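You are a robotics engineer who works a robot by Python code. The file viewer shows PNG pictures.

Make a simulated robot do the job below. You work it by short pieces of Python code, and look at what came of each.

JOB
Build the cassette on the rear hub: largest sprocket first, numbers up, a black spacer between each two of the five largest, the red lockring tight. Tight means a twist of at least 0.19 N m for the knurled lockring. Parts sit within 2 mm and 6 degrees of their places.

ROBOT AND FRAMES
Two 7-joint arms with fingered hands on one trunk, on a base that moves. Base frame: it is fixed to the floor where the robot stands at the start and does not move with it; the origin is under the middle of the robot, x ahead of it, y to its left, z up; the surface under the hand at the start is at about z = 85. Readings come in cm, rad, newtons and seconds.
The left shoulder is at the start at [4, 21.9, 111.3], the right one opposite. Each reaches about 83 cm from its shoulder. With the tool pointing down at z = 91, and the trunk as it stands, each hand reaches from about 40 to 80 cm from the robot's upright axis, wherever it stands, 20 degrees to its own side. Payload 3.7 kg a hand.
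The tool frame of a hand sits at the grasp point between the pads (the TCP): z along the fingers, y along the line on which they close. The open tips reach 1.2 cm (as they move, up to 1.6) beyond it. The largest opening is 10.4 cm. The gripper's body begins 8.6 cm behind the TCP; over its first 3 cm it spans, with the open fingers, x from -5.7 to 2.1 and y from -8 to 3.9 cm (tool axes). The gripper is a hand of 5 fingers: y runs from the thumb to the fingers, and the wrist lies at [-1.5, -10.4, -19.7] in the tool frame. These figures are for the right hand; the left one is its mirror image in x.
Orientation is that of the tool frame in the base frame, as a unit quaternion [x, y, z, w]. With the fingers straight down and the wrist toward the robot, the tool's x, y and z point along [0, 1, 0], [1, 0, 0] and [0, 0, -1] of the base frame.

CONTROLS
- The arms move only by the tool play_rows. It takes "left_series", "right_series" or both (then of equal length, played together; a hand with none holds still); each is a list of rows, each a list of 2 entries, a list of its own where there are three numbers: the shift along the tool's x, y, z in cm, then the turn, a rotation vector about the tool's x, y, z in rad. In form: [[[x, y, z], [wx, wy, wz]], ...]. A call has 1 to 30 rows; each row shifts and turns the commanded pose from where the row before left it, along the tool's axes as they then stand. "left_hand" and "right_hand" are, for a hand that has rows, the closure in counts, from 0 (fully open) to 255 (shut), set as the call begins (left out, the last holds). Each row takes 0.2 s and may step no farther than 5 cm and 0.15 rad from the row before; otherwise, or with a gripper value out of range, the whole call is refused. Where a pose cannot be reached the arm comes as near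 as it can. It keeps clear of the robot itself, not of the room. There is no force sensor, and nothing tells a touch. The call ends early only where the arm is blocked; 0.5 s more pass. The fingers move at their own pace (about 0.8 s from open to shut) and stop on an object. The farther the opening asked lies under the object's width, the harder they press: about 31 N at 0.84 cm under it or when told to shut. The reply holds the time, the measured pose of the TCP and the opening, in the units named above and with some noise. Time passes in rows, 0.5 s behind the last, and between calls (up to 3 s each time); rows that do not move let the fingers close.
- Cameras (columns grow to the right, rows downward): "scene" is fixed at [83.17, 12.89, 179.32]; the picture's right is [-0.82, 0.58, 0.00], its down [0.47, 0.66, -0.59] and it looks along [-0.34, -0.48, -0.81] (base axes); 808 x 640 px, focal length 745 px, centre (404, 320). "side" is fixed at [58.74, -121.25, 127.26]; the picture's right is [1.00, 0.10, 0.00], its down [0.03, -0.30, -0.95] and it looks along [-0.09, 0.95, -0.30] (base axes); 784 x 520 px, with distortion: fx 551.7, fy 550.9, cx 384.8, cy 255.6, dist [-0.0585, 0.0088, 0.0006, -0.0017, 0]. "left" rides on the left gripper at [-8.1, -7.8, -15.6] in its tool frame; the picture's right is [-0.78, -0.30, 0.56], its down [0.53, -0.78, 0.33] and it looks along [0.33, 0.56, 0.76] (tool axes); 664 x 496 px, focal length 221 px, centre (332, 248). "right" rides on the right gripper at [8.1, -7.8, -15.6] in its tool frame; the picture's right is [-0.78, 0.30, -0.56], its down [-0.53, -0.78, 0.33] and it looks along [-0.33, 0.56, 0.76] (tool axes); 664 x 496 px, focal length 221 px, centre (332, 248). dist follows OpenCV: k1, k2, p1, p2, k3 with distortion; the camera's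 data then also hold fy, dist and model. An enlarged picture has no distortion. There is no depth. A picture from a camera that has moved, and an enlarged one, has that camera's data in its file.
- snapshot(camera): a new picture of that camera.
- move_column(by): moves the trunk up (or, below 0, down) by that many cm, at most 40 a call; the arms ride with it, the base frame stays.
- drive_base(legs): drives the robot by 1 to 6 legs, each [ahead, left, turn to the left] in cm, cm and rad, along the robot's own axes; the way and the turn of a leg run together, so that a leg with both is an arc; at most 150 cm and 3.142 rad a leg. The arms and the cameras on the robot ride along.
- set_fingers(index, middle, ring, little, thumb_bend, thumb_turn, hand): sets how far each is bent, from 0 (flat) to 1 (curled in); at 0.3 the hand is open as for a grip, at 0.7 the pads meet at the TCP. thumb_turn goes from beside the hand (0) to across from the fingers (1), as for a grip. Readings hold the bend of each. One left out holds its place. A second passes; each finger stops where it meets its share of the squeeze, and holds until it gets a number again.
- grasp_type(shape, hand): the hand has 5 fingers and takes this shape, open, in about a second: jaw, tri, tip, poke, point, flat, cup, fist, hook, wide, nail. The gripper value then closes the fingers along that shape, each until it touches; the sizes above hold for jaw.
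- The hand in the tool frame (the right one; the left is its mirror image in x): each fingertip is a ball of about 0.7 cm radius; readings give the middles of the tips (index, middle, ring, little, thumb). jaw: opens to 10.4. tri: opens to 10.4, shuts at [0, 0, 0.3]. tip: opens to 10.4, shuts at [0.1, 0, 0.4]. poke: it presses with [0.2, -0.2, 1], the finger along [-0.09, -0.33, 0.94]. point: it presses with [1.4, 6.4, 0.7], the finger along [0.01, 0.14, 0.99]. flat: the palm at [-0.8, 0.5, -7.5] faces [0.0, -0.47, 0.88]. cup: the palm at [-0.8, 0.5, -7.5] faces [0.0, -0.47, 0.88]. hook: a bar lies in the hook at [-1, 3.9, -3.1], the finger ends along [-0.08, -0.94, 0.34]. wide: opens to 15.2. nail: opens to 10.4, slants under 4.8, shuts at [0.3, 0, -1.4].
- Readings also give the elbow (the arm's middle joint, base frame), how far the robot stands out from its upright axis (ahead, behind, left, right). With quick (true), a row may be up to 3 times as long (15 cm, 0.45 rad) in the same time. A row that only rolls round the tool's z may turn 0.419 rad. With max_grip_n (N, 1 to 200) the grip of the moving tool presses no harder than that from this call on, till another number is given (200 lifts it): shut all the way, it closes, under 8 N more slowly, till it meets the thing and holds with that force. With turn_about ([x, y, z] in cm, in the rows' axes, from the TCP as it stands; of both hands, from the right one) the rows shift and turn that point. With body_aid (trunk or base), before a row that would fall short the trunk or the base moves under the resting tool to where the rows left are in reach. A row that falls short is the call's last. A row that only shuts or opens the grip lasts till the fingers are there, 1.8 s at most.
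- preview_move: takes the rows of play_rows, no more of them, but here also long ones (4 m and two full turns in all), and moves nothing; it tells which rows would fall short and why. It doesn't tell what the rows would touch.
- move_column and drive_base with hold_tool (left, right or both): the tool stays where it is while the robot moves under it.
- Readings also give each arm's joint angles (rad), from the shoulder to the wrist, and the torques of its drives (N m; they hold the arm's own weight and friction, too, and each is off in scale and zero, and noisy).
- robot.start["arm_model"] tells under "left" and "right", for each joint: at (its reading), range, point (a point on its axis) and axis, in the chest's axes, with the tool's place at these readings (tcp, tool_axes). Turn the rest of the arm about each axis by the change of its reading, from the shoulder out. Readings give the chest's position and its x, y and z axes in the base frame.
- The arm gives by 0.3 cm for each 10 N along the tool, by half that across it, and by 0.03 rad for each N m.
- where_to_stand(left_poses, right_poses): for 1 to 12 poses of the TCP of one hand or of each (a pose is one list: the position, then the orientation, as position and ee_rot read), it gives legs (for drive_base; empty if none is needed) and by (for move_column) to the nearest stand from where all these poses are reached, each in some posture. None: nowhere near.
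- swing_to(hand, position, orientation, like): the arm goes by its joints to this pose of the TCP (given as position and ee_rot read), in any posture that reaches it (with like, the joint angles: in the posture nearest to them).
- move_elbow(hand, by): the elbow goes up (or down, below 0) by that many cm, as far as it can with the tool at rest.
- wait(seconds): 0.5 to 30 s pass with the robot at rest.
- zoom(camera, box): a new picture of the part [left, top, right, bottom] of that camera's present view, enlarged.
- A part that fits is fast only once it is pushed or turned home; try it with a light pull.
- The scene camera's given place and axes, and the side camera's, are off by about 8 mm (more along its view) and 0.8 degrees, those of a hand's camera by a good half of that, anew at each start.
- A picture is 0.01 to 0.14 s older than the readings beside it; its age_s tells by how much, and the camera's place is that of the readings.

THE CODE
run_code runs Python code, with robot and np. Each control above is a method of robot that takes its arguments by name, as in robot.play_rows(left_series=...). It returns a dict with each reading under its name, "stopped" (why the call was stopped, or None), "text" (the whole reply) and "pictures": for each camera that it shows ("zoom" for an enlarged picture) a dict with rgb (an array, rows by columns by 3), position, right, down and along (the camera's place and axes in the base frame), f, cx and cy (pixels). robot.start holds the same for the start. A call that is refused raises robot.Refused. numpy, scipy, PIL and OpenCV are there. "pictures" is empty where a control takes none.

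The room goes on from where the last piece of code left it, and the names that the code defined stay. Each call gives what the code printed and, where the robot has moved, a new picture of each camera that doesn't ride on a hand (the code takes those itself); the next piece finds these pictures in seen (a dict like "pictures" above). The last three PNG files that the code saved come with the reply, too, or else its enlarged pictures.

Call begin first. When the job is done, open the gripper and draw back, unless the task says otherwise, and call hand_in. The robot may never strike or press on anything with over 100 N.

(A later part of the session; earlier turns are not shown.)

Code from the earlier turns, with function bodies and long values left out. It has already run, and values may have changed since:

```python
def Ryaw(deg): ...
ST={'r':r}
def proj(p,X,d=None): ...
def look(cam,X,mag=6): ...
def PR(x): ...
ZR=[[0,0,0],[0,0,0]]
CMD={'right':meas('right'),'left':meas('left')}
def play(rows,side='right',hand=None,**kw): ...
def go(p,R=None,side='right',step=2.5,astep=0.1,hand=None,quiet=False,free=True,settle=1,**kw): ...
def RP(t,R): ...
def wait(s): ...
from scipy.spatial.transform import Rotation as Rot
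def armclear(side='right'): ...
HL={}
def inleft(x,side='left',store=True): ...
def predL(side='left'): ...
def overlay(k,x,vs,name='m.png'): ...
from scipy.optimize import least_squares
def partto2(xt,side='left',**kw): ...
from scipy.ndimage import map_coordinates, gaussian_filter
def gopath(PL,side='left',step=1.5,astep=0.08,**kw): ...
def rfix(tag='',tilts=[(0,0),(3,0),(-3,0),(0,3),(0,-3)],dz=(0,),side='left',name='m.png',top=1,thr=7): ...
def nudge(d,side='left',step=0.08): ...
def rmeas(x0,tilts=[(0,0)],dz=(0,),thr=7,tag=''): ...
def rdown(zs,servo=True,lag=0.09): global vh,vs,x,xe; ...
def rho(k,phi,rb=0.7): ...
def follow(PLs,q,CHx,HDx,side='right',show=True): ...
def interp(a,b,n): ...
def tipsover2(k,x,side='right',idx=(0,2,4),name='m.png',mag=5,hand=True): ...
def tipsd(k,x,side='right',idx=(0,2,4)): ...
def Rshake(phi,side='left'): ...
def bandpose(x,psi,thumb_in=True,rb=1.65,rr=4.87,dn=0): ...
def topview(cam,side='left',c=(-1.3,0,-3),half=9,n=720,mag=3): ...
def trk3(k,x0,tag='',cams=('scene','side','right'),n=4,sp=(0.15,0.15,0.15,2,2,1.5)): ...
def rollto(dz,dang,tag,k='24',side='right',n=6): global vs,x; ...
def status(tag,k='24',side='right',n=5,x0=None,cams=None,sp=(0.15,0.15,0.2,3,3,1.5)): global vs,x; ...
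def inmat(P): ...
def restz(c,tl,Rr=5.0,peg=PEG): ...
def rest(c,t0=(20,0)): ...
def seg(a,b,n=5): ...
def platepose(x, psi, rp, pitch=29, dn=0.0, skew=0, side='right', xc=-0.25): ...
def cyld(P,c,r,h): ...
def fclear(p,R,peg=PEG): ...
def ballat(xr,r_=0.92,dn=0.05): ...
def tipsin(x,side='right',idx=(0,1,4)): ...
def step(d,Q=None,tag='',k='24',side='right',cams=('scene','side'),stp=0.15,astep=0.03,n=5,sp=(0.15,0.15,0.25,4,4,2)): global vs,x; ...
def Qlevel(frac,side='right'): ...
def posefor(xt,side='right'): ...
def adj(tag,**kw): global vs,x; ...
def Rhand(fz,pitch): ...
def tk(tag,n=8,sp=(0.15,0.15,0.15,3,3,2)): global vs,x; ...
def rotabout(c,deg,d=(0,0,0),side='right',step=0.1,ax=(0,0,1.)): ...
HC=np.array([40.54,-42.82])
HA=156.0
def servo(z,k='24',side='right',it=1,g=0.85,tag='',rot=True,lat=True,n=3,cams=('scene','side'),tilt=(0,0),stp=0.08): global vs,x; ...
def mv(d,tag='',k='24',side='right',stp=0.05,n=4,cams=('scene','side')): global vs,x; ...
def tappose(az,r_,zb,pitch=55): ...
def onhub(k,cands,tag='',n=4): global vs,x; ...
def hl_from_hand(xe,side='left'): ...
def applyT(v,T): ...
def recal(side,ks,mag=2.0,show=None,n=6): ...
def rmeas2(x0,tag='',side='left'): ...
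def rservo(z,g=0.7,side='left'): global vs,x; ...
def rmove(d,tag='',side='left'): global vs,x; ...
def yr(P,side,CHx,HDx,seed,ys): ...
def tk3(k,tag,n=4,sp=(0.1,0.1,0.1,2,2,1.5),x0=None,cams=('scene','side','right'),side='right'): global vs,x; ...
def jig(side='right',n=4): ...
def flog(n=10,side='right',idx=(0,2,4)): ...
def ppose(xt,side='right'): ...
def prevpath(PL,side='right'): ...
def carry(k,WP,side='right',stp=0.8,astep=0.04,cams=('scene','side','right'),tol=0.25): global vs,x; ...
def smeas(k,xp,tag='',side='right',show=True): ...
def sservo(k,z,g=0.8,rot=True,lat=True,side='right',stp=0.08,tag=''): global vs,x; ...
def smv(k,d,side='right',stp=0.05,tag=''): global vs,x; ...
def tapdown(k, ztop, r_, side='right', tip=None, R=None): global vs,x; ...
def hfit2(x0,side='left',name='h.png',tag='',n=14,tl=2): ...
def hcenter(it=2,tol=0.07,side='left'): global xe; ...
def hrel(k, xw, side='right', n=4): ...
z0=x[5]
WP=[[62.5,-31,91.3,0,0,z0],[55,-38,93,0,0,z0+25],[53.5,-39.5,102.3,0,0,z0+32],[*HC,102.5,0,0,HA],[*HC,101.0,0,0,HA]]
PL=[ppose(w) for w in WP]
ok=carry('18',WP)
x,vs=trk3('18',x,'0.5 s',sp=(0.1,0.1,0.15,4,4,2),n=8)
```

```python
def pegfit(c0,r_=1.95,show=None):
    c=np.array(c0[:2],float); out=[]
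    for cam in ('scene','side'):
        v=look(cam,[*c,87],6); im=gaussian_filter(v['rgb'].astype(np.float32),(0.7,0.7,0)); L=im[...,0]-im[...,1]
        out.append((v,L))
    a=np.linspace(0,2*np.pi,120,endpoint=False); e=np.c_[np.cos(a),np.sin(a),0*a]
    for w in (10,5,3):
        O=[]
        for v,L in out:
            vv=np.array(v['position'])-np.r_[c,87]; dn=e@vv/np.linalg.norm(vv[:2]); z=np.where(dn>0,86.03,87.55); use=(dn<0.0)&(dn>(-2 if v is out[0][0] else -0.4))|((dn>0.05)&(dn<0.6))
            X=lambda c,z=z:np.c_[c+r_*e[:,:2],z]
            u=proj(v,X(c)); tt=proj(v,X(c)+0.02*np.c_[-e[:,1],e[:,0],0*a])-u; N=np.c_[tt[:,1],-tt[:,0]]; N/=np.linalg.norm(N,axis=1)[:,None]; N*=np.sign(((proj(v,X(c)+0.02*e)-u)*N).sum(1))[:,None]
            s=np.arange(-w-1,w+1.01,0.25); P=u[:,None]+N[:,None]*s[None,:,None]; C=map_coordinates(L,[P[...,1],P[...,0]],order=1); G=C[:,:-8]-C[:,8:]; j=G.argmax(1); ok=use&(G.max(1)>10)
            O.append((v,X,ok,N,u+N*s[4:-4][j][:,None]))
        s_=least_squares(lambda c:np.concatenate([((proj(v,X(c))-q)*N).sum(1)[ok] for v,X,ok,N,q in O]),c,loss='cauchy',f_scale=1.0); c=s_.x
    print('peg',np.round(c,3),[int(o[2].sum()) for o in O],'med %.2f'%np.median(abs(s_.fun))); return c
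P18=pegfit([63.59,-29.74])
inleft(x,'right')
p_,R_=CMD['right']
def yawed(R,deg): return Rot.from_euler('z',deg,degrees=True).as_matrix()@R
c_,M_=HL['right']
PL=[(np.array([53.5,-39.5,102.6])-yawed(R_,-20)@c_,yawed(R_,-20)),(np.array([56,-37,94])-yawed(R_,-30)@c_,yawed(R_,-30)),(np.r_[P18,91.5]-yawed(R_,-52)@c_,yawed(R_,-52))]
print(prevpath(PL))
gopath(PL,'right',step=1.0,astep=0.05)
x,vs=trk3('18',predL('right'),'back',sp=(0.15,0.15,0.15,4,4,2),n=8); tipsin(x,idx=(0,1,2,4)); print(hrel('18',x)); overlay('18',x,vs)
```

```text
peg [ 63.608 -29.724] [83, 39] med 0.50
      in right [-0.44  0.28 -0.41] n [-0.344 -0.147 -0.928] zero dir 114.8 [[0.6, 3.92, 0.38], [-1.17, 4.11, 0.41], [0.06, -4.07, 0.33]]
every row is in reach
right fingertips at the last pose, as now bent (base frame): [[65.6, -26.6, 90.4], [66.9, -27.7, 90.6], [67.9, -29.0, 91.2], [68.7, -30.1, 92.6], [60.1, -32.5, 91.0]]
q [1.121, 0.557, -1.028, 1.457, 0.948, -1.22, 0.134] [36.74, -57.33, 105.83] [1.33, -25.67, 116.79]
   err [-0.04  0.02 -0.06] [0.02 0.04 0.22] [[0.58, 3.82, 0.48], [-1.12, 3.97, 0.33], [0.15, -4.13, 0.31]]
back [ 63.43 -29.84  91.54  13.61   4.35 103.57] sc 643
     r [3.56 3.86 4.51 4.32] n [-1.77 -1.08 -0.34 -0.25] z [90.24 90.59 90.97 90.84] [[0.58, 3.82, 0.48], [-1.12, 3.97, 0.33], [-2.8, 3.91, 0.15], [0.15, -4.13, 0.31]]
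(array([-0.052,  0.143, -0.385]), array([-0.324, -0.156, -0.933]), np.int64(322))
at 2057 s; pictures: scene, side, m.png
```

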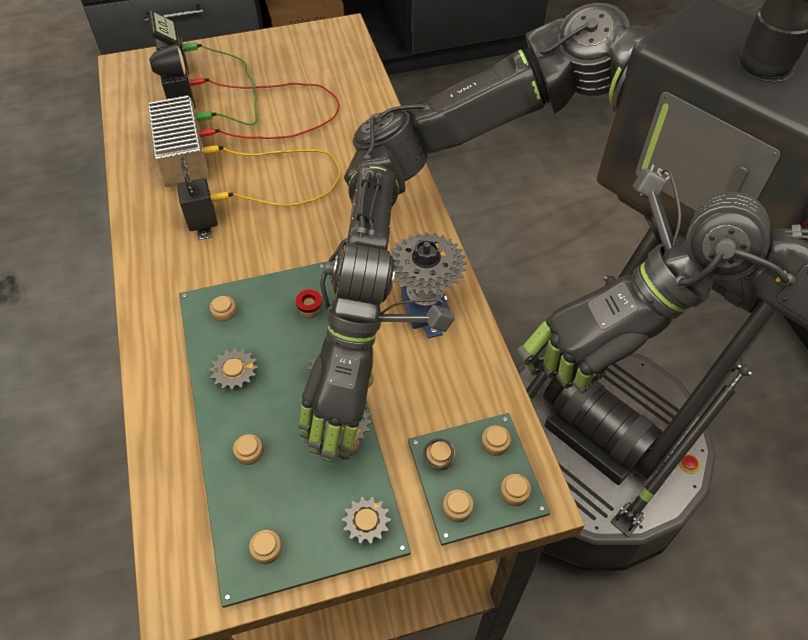

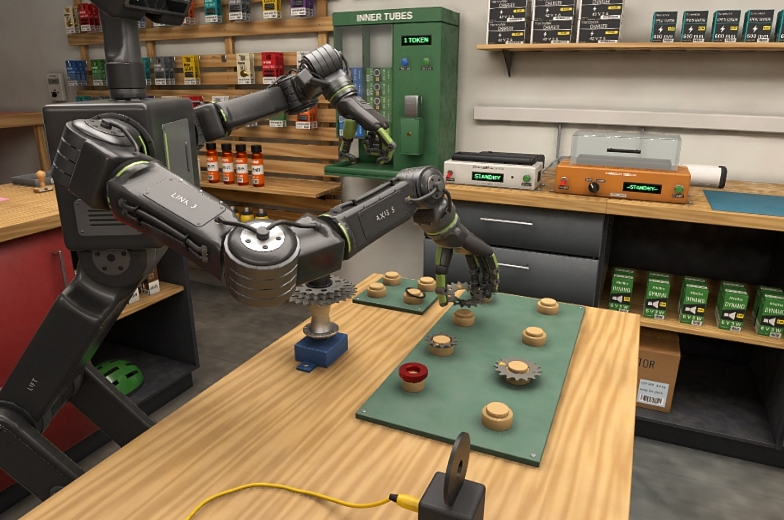

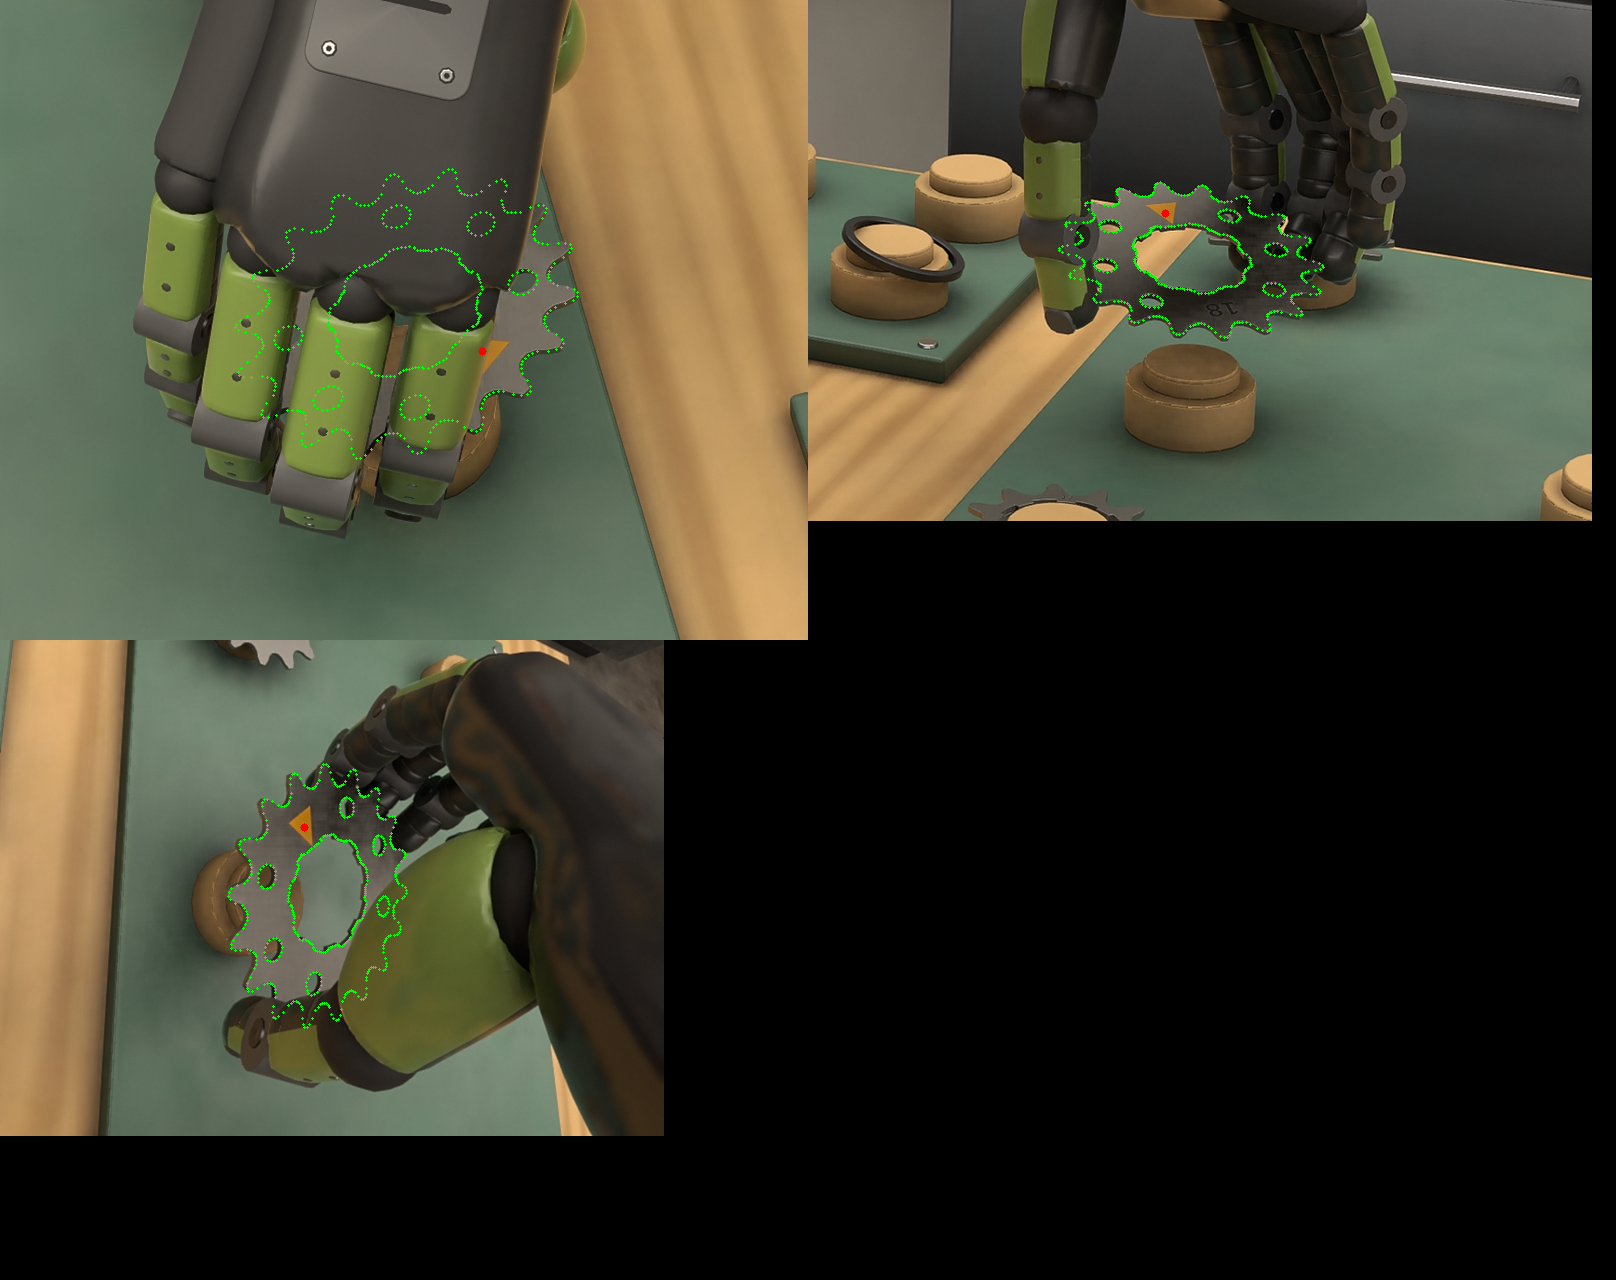

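```python
inleft(x,'right')
def movept(k,tgt,dyaw=0,stp=0.3,side='right',tag='',sp=(0.1,0.1,0.1,3,3,2),cams=('scene','side','right')):
    global x,vs
    t,Rd=PR(x); Q=Rot.from_euler('z',dyaw,degrees=True).as_matrix(); p,R=CMD[side]; tgt=np.array(tgt,float)
    go(tgt+Q@(p-t),Q@R,side=side,step=stp,astep=0.04,quiet=True,free=False,settle=2)
    x,vs=trk3(k,RP(tgt,Q@Rd),tag,sp=sp,n=5,cams=cams)
movept('18',[*P18,89.2],10,stp=0.4); print(armclear())
movept('18',[*P18,88.75]); print(armclear())
movept('18',[*P18,88.3],stp=0.12); tipsin(x,idx=(0,1,2,4)); print(x[:2]-P18)
overlay('18',x,vs)
```

```text
in right [-0.42  0.07 -0.47] n [-0.338 -0.152 -0.929] zero dir 114.7 [[0.58, 3.82, 0.48], [-1.12, 3.97, 0.33], [0.15, -4.13, 0.31]]
 [ 63.61 -29.83  89.2   12.34   6.55 114.17] sc 496
([15.5, 9.4], [36.11, -57.04, 105.15])
 [ 63.69 -29.77  88.84  12.43   7.24 113.97] sc 455
([15.5, 9.2], [35.93, -57.41, 104.62])
 [ 63.48 -29.88  88.04  11.93   6.02 113.86] sc 430
     r [3.74 4.03 4.61 4.11] n [-1.48 -0.82  0.06  0.08] z [87.01 87.35 87.92 87.66] [[0.58, 3.82, 0.48], [-1.12, 3.97, 0.33], [-2.76, 3.89, -0.04], [-0.03, -4.11, 0.27]]
[-0.128 -0.157]
at 2063 s; pictures: scene, side, m.png
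```

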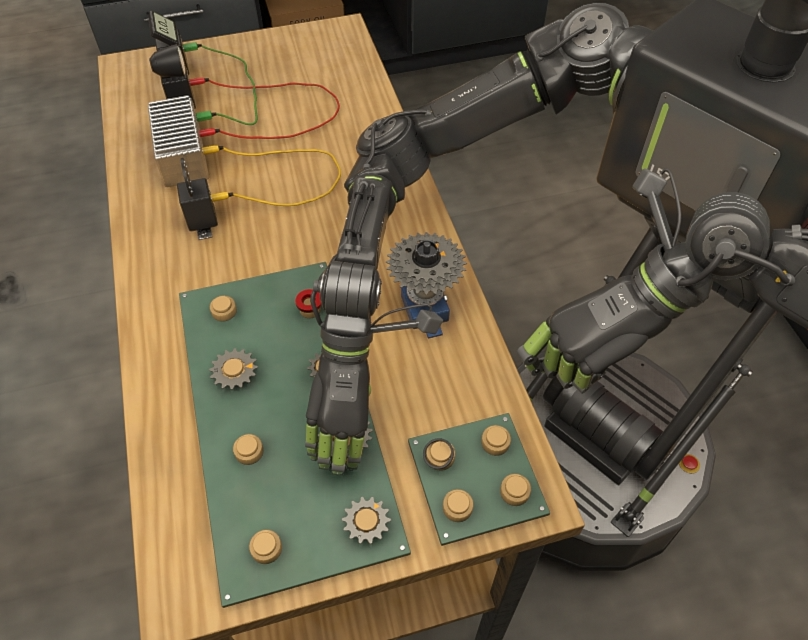

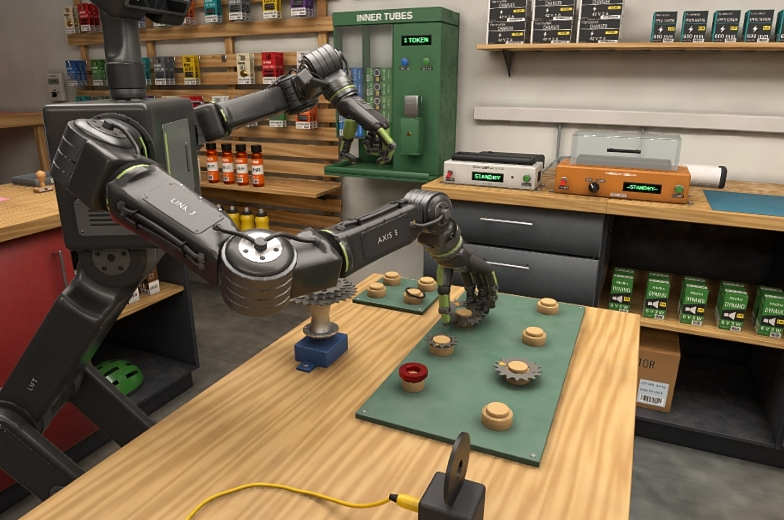

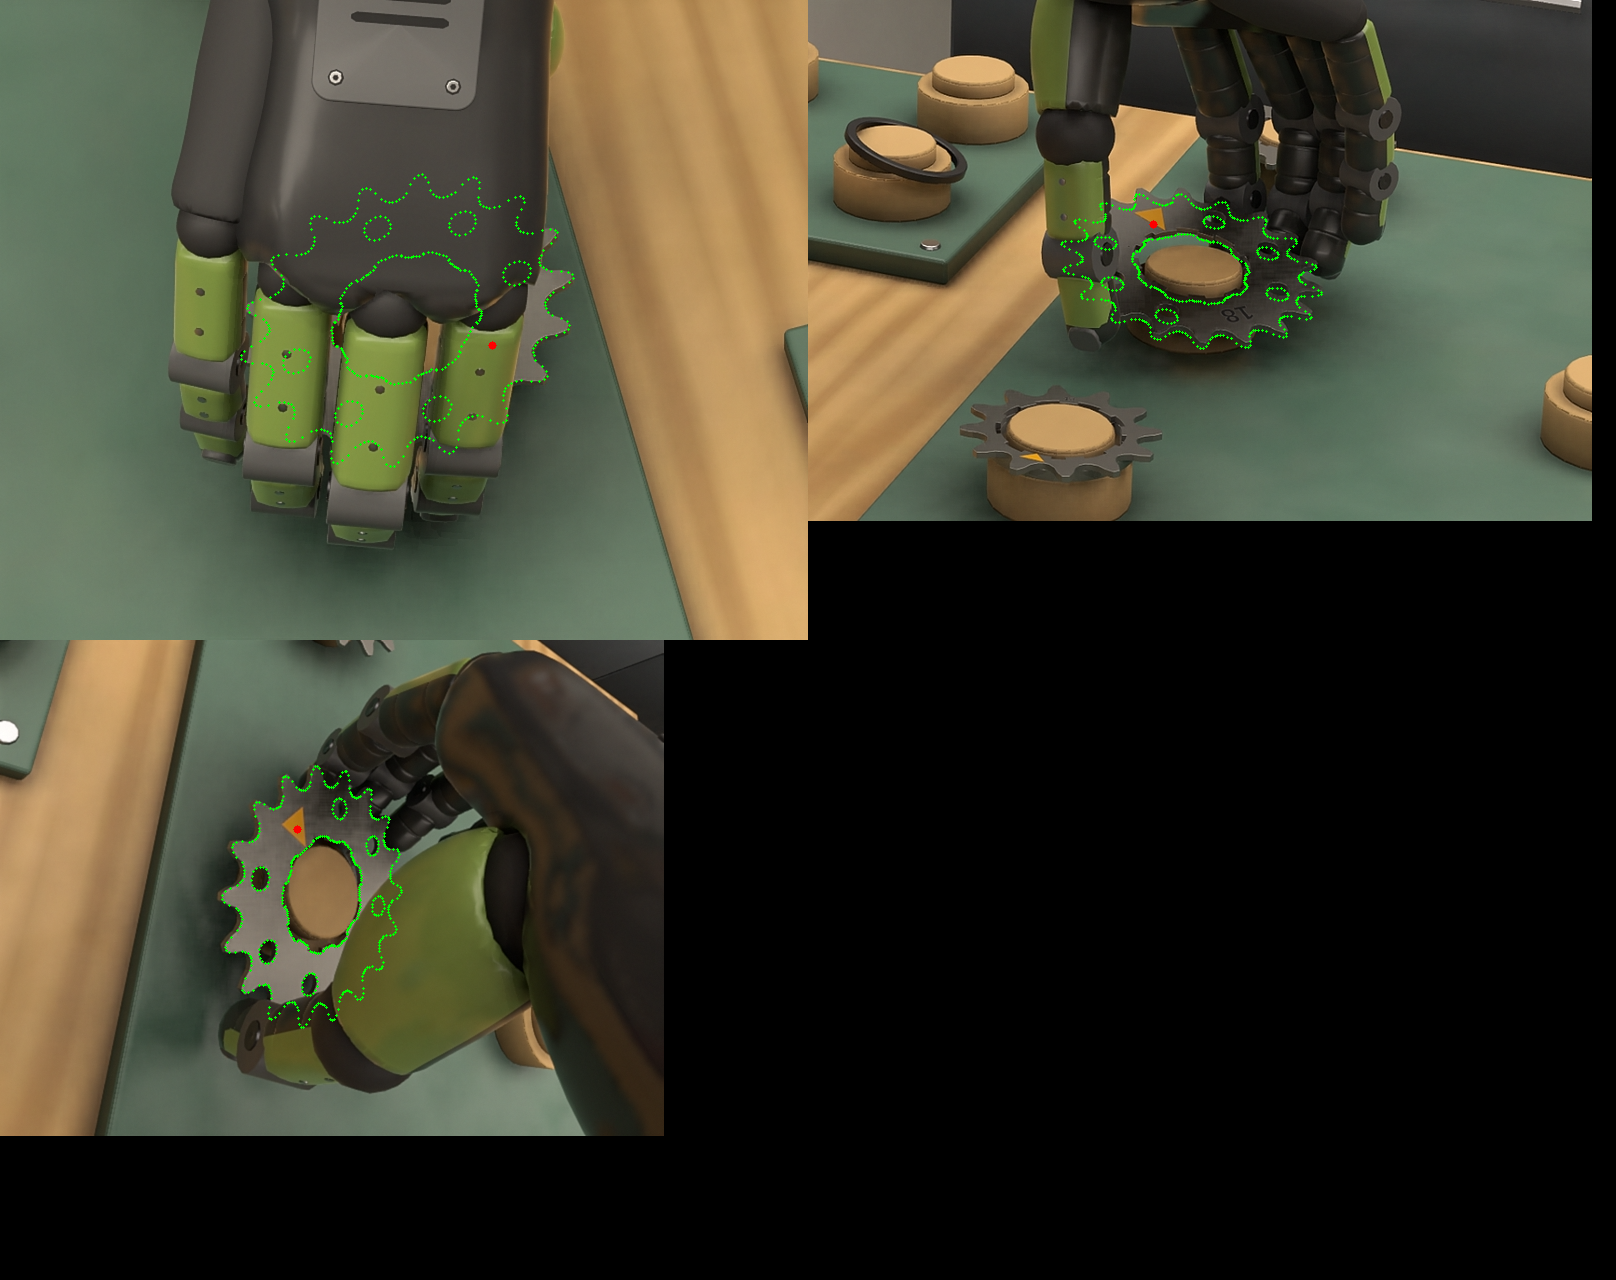

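```python
nudge([0.02,0.08,0],'right')
r=play([ZR]*4,'right',0,max_grip_n=200)
nudge([0,0,3.5],'right',step=0.5)
x18,vs=trk3('18',np.r_[P18,87.73,0,0,x[5]],'on peg',sp=(0.1,0.1,0.1,3,3,3),n=8)
overlay('18',x18,vs)
```

```text
on peg [ 63.41 -29.81  87.71   0.25   0.12 112.52] sc 830
at 2073 s; pictures: scene, side, m.png
```

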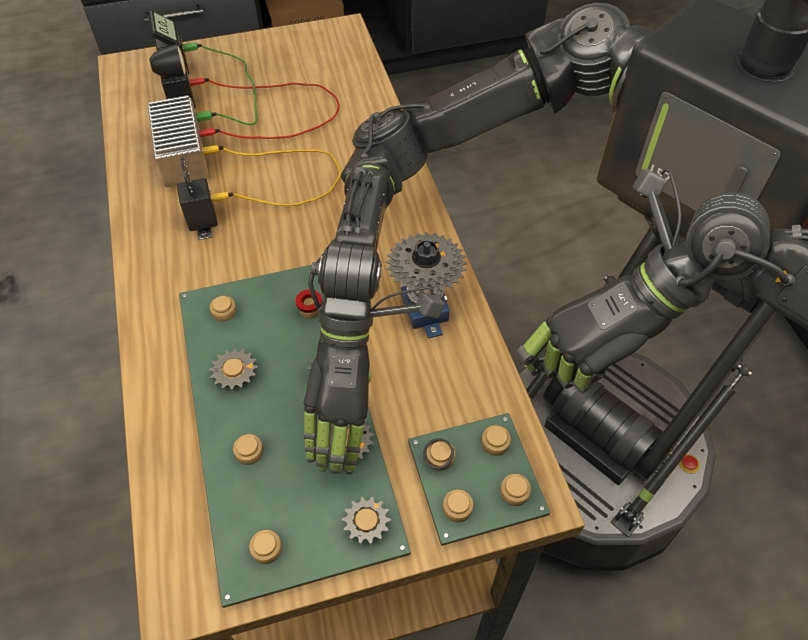

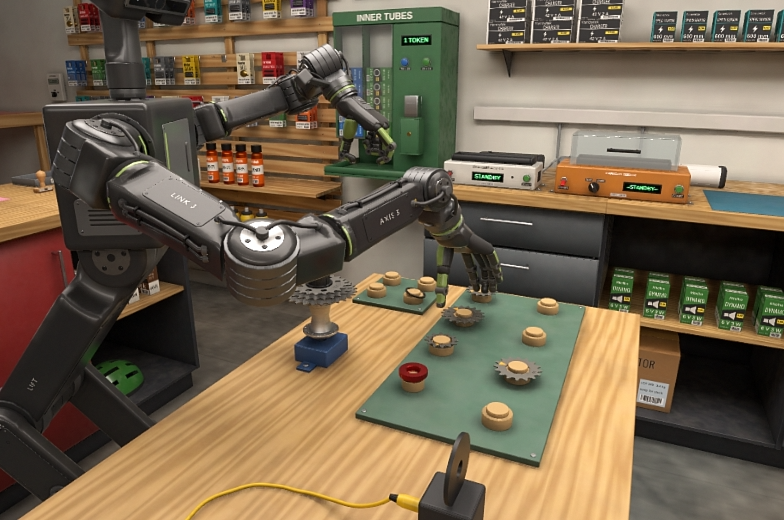

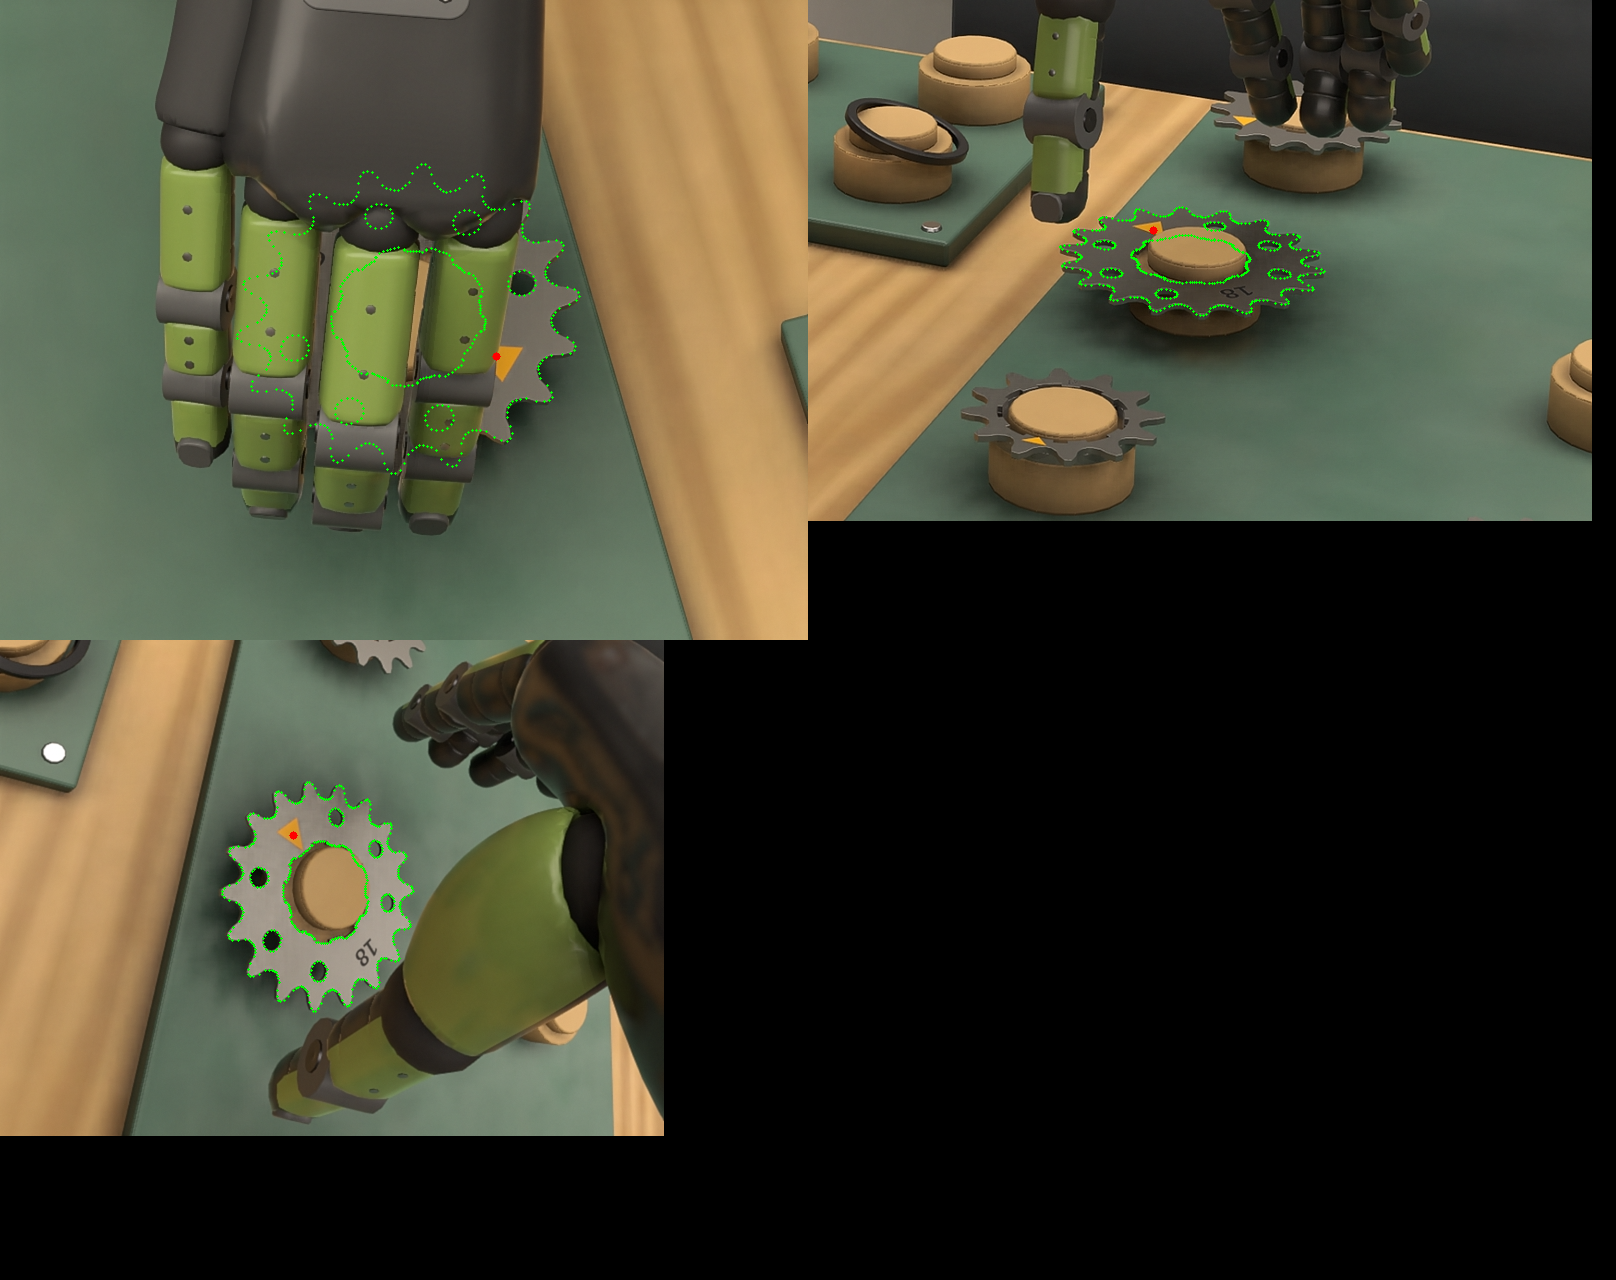

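```python
HOFF=np.array([-0.44,-0.13,-0.09]); NT=np.array([0.117,0.013,-1.0]); NT/=np.linalg.norm(NT)
def gpose(x,yaw,off,nt=NT):
    # tool pose in which the (flat) sprocket has its top centre at off and its normal along nt
    R=Ryaw(yaw); n=R@nt; a=np.cross(n,[0,0,1.]); R=Rot.from_rotvec(a/np.linalg.norm(a)*np.arcsin(np.linalg.norm(a))).as_matrix()@R
    return np.array(x[:3])-R@np.array(off),R
def hr(k,x,tag='',n=4):
    c,nn,sc=hrel(k,x,n=n); c=c+HOFF; T=np.array(ST['r']['right_fingertips'])[[0,1,2,4]]; D=T-c; h=D@nn
    print('   ',tag,'in hand',np.round(c,2),'n',np.round(nn[:2],3),'sc',sc,'| tips n',np.round(h+0.09,2),'r',np.round(np.linalg.norm(D-np.outer(h,nn),axis=1),2)); return c,nn
def approach(k,xs,yaw,off,cl,nt=NT):
    r=play([ZR]*4,'right',cl,max_grip_n=200); wait(0.5)
    pg,Rg=gpose(xs,yaw,off,nt)
    go(pg+[0,0,2.0],Rg,step=0.8,astep=0.05,quiet=True); c,nn=hr(k,xs,'above')
    d=Rg@(c-np.array(off))+[0,0,2.0]; d[2]=0; pg=CMD['right'][0]+d-[0,0,2.0]
    go(pg,Rg,step=0.3,free=False,settle=2,quiet=True); c,nn=hr(k,xs,'down')
    for i in range(3):
        d=Rg@(c-np.array(off))
        if abs(d[2])<0.04 and np.linalg.norm(d[:2])<0.12: break
        nudge(d*0.85,'right'); c,nn=hr(k,xs,'fix')
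    print(armclear())
approach('18',x18,50,(-0.55,-0.08,0.12),58)
r=play([ZR]*8,'right',255,max_grip_n=5); hr('18',x18,'closed')
nudge([0,0,0.35],'right'); x=x18+[0,0,0.35,0,0,0]; hr('18',x,'lift')
for i in range(5):
    wait(4); hr('18',x,'t')
x,vs=trk3('18',x,'held',sp=(0.1,0.1,0.1,2,2,2)); overlay('18',x,vs)
```

```text
above in hand [-0.81 -0.11  2.12] n [0.121 0.011] sc 356 | tips n [2.01 1.88 2.09 1.85] r [5.   4.9  5.39 4.67]
    down in hand [-0.53 -0.1   0.17] n [0.122 0.01 ] sc 311 | tips n [ 0.03 -0.1   0.1  -0.11] r [4.99 4.91 5.41 4.66]
    fix in hand [-0.55 -0.14  0.12] n [0.122 0.01 ] sc 303 | tips n [-0.01 -0.15  0.06 -0.16] r [5.04 4.95 5.44 4.62]
([15.8, 10.0], [35.4, -57.64, 103.89])
    closed in hand [-0.55 -0.07  0.09] n [0.123 0.013] sc 297 | tips n [ 0.01 -0.24 -0.01 -0.14] r [4.54 4.52 4.58 4.16]
    lift in hand [-0.56 -0.06  0.11] n [0.111 0.012] sc 310 | tips n [ 0.02 -0.21  0.04 -0.11] r [4.54 4.52 4.57 4.16]
    t in hand [-0.59 -0.07  0.11] n [0.101 0.01 ] sc 322 | tips n [ 0.   -0.21 -0.04 -0.11] r [4.55 4.52 4.61 4.16]
    t in hand [-0.6  -0.07  0.11] n [0.092 0.01 ] sc 322 | tips n [-0.01 -0.21  0.06 -0.11] r [4.55 4.52 4.55 4.16]
    t in hand [-0.61 -0.08  0.11] n [0.087 0.011] sc 320 | tips n [-0.01 -0.2   0.08 -0.12] r [4.57 4.53 4.63 4.15]
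    t in hand [-0.59 -0.07  0.13] n [0.114 0.016] sc 322 | tips n [ 0.06 -0.17  0.05 -0.11] r [4.55 4.52 4.63 4.16]
    t in hand [-0.6  -0.08  0.12] n [0.091 0.013] sc 322 | tips n [ 0.01 -0.18  0.07 -0.11] r [4.56 4.52 4.55 4.16]
held [ 63.48 -29.79  88.04   1.22   1.52 111.76] sc 655
at 2105 s; pictures: scene, side, m.png
```

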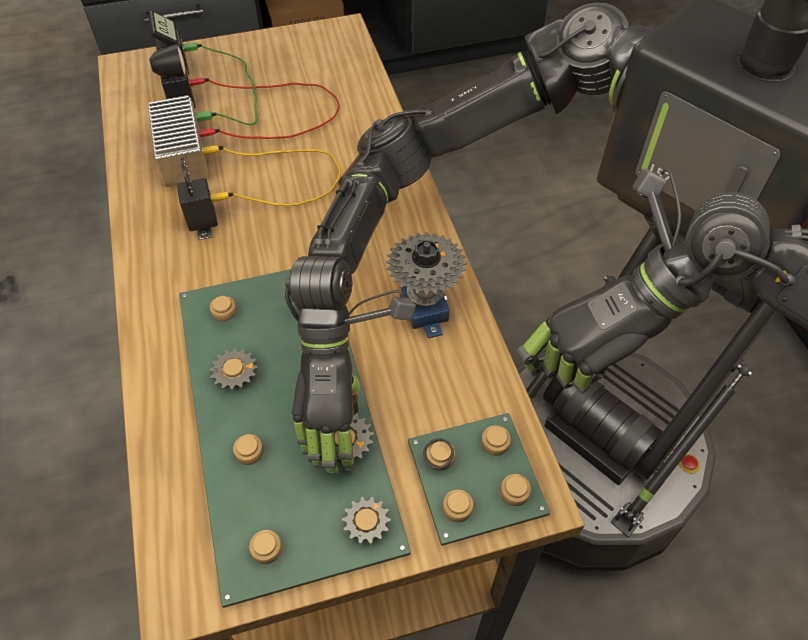

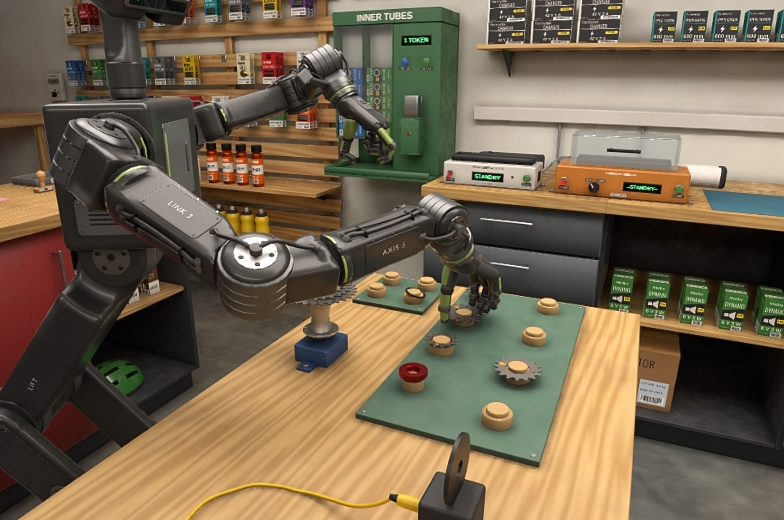

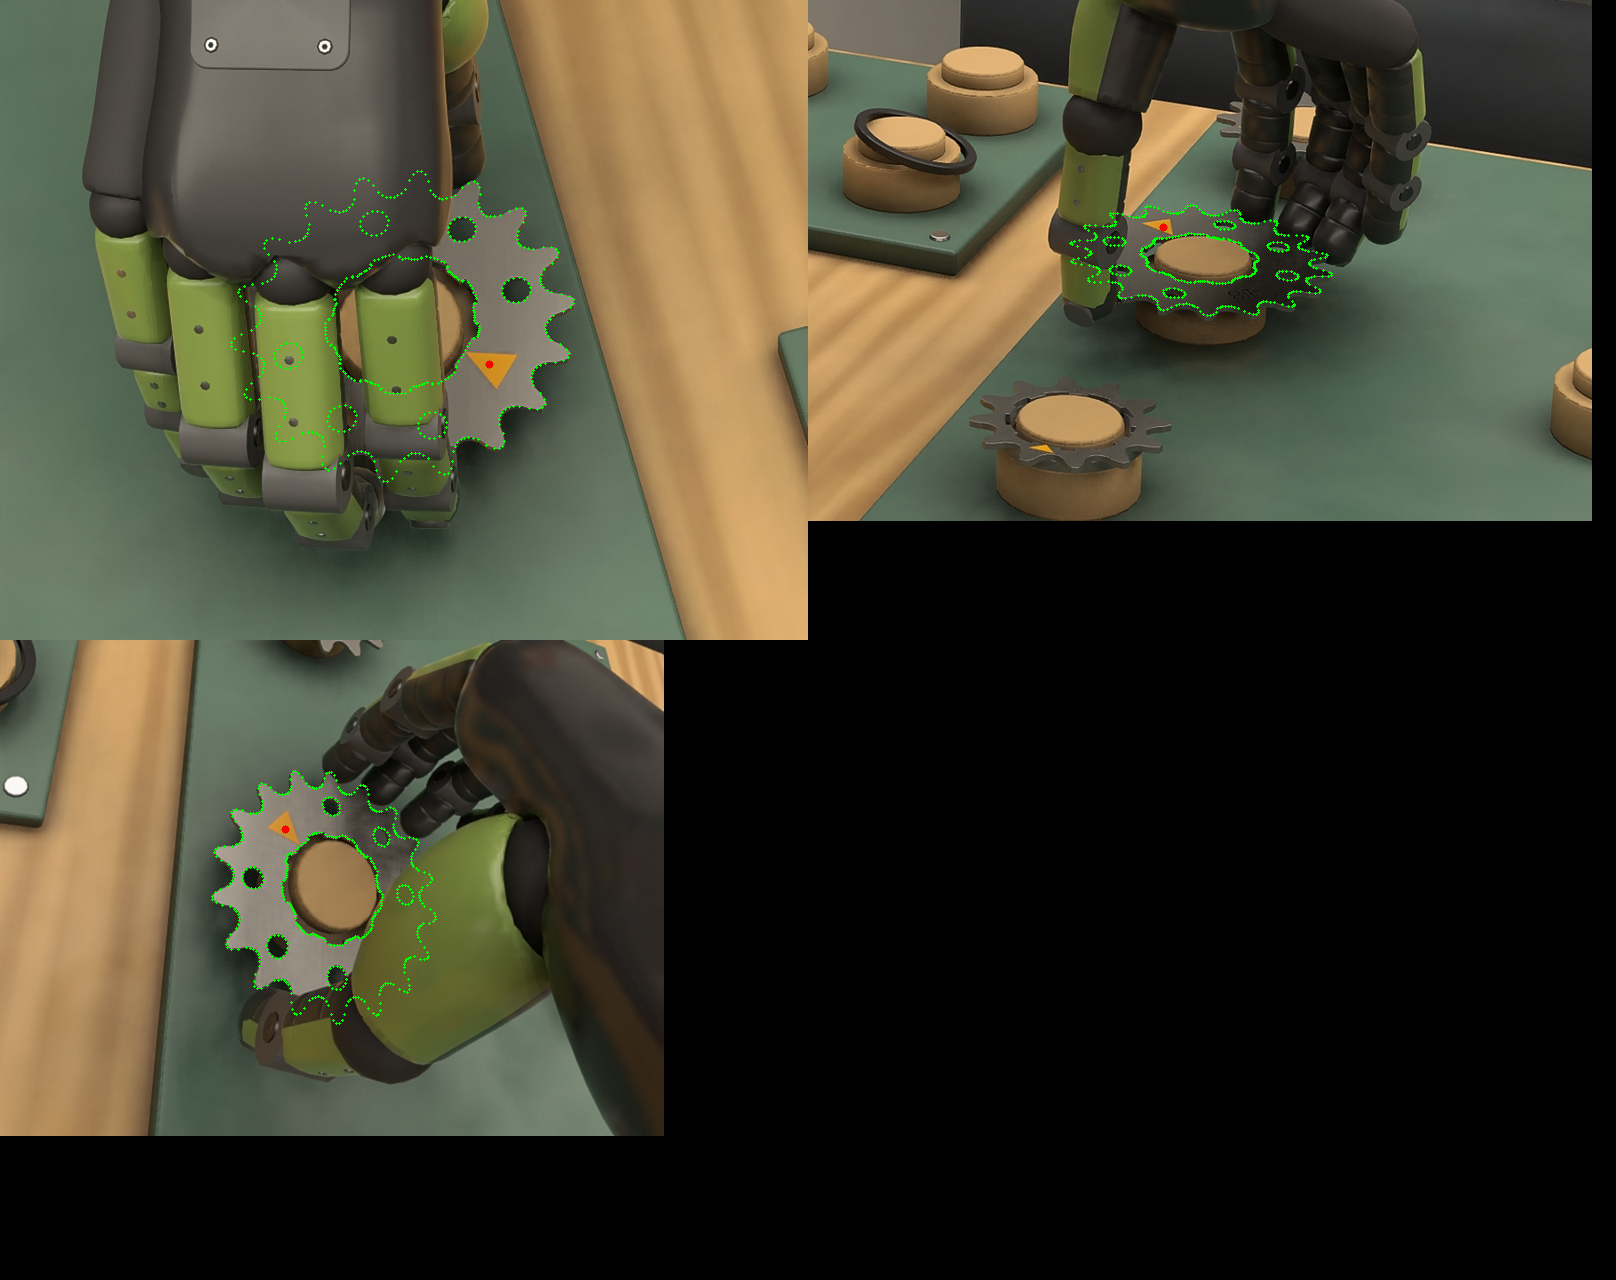

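```python
def carry2(k,WP,stp=0.8,astep=0.04):
    global x,vs
    c0,n0=hr(k,predL('right'),'start')
    for w in WP:
        partto2(w,side='right',step=stp,astep=astep,quiet=True)
        c,nn=hr(k,predL('right'),str(np.round(w[:3],1)))
        if np.linalg.norm(c-c0)>0.3 or np.linalg.norm(nn-n0)>0.12: print('CHANGED'); return False
    x,vs=trk3(k,predL('right'),'end',sp=(0.15,0.15,0.15,2,2,2)); inleft(x,'right'); print(armclear()); return True
inleft(x,'right'); nudge([0,0,0.9],'right',step=0.15)
z0=x[5]
WP=[[62.5,-31,91.3,0,0,z0],[55,-38,93,0,0,z0+20],[53.5,-39.5,102.3,0,0,z0+25],[*HC,102.3,0,0,HA],[*HC,101.0,0,0,HA]]
print(prevpath([ppose(w) for w in WP]+[ppose([*HC,98.4,0,0,HA])]))
ok=carry2('18',WP)
if ok:
    x,vs=smeas('18',x); sservo('18',100.1,stp=0.2); sservo('18',99.9)
overlay('18',x,vs)
```

```text
in right [-0.58  0.    0.14] n [ 0.082  0.014 -0.997] zero dir 84.9 [[0.54, 4.33, 0.36], [-1.09, 4.42, 0.41], [0.0, -4.19, 0.33]]
every row is in reach
right fingertips at the last pose, as now bent (base frame): [[39.0, -38.6, 98.3], [40.7, -38.3, 98.1], [42.5, -38.8, 98.4], [44.0, -38.6, 99.5], [40.3, -47.1, 98.2]]
    start in hand [-0.61 -0.07  0.15] n [0.091 0.01 ] sc 325 | tips n [ 0.03 -0.17  0.08 -0.08] r [4.55 4.51 4.53 4.17]
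    [ 62.5 -31.   91.3] in hand [-0.68 -0.06  0.16] n [0.086 0.007] sc 327 | tips n [ 0.02 -0.17  0.05 -0.1 ] r [4.56 4.5  4.64 4.11]
    [ 55 -38  93] in hand [-0.58 -0.11  0.09] n [0.074 0.015] sc 271 | tips n [-0.03 -0.2   0.06 -0.07] r [4.58 4.56 4.68 4.19]
    [ 53.5 -39.5 102.3] in hand [-0.63 -0.07  0.14] n [0.07  0.012] sc 269 | tips n [ 0.01 -0.16  0.12 -0.  ] r [4.56 4.52 4.57 4.23]
    [ 40.5 -42.8 102.3] in hand [-0.66 -0.05  0.19] n [0.065 0.006] sc 224 | tips n [ 0.02 -0.13  0.12  0.07] r [4.55 4.5  4.53 4.25]
    [ 40.5 -42.8 101. ] in hand [-0.67 -0.04  0.21] n [0.066 0.005] sc 219 | tips n [ 0.05 -0.11  0.14  0.09] r [4.54 4.48 4.51 4.26]
end [ 40.39 -42.95 100.92   0.07   1.74 157.34] sc 418
      in right [-0.45 -0.07  0.21] n [ 0.051  0.009 -0.999] zero dir 86.8 [[0.54, 4.33, 0.36], [-1.09, 4.42, 0.41], [0.01, -4.25, 0.23]]
([32.2, 22.9], [24.72, -73.46, 110.35])
 | fixed off [-0.144 -0.022] z 100.89 tilt [0.3 1.6] zero 156.9 | hand+side off [-0.155 -0.004] z 100.89 tilt [0.1 1.5] zero 156.8 | all off [-0.152 -0.006] z 100.89 tilt [0.2 1.6] zero 156.8 565
100.10 | fixed off [0.083 0.013] z 100.03 tilt [-0.1  0.3] zero 155.7 | hand+side off [0.065 0.041] z 100.02 tilt [-0.1  0.3] zero 155.8 | all off [0.069 0.029] z 100.02 tilt [-0.1  0.2] zero 155.8 554
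99.90 | fixed off [0.008 0.011] z 99.99 tilt [0.  0.3] zero 156.3 | hand+side off [ 0.007 -0.002] z 100.00 tilt [-0.1  0.3] zero 156.2 | all off [0.01  0.004] z 99.99 tilt [-0.   0.4] zero 156.3 621
at 2124 s; pictures: scene, side, m.png
```

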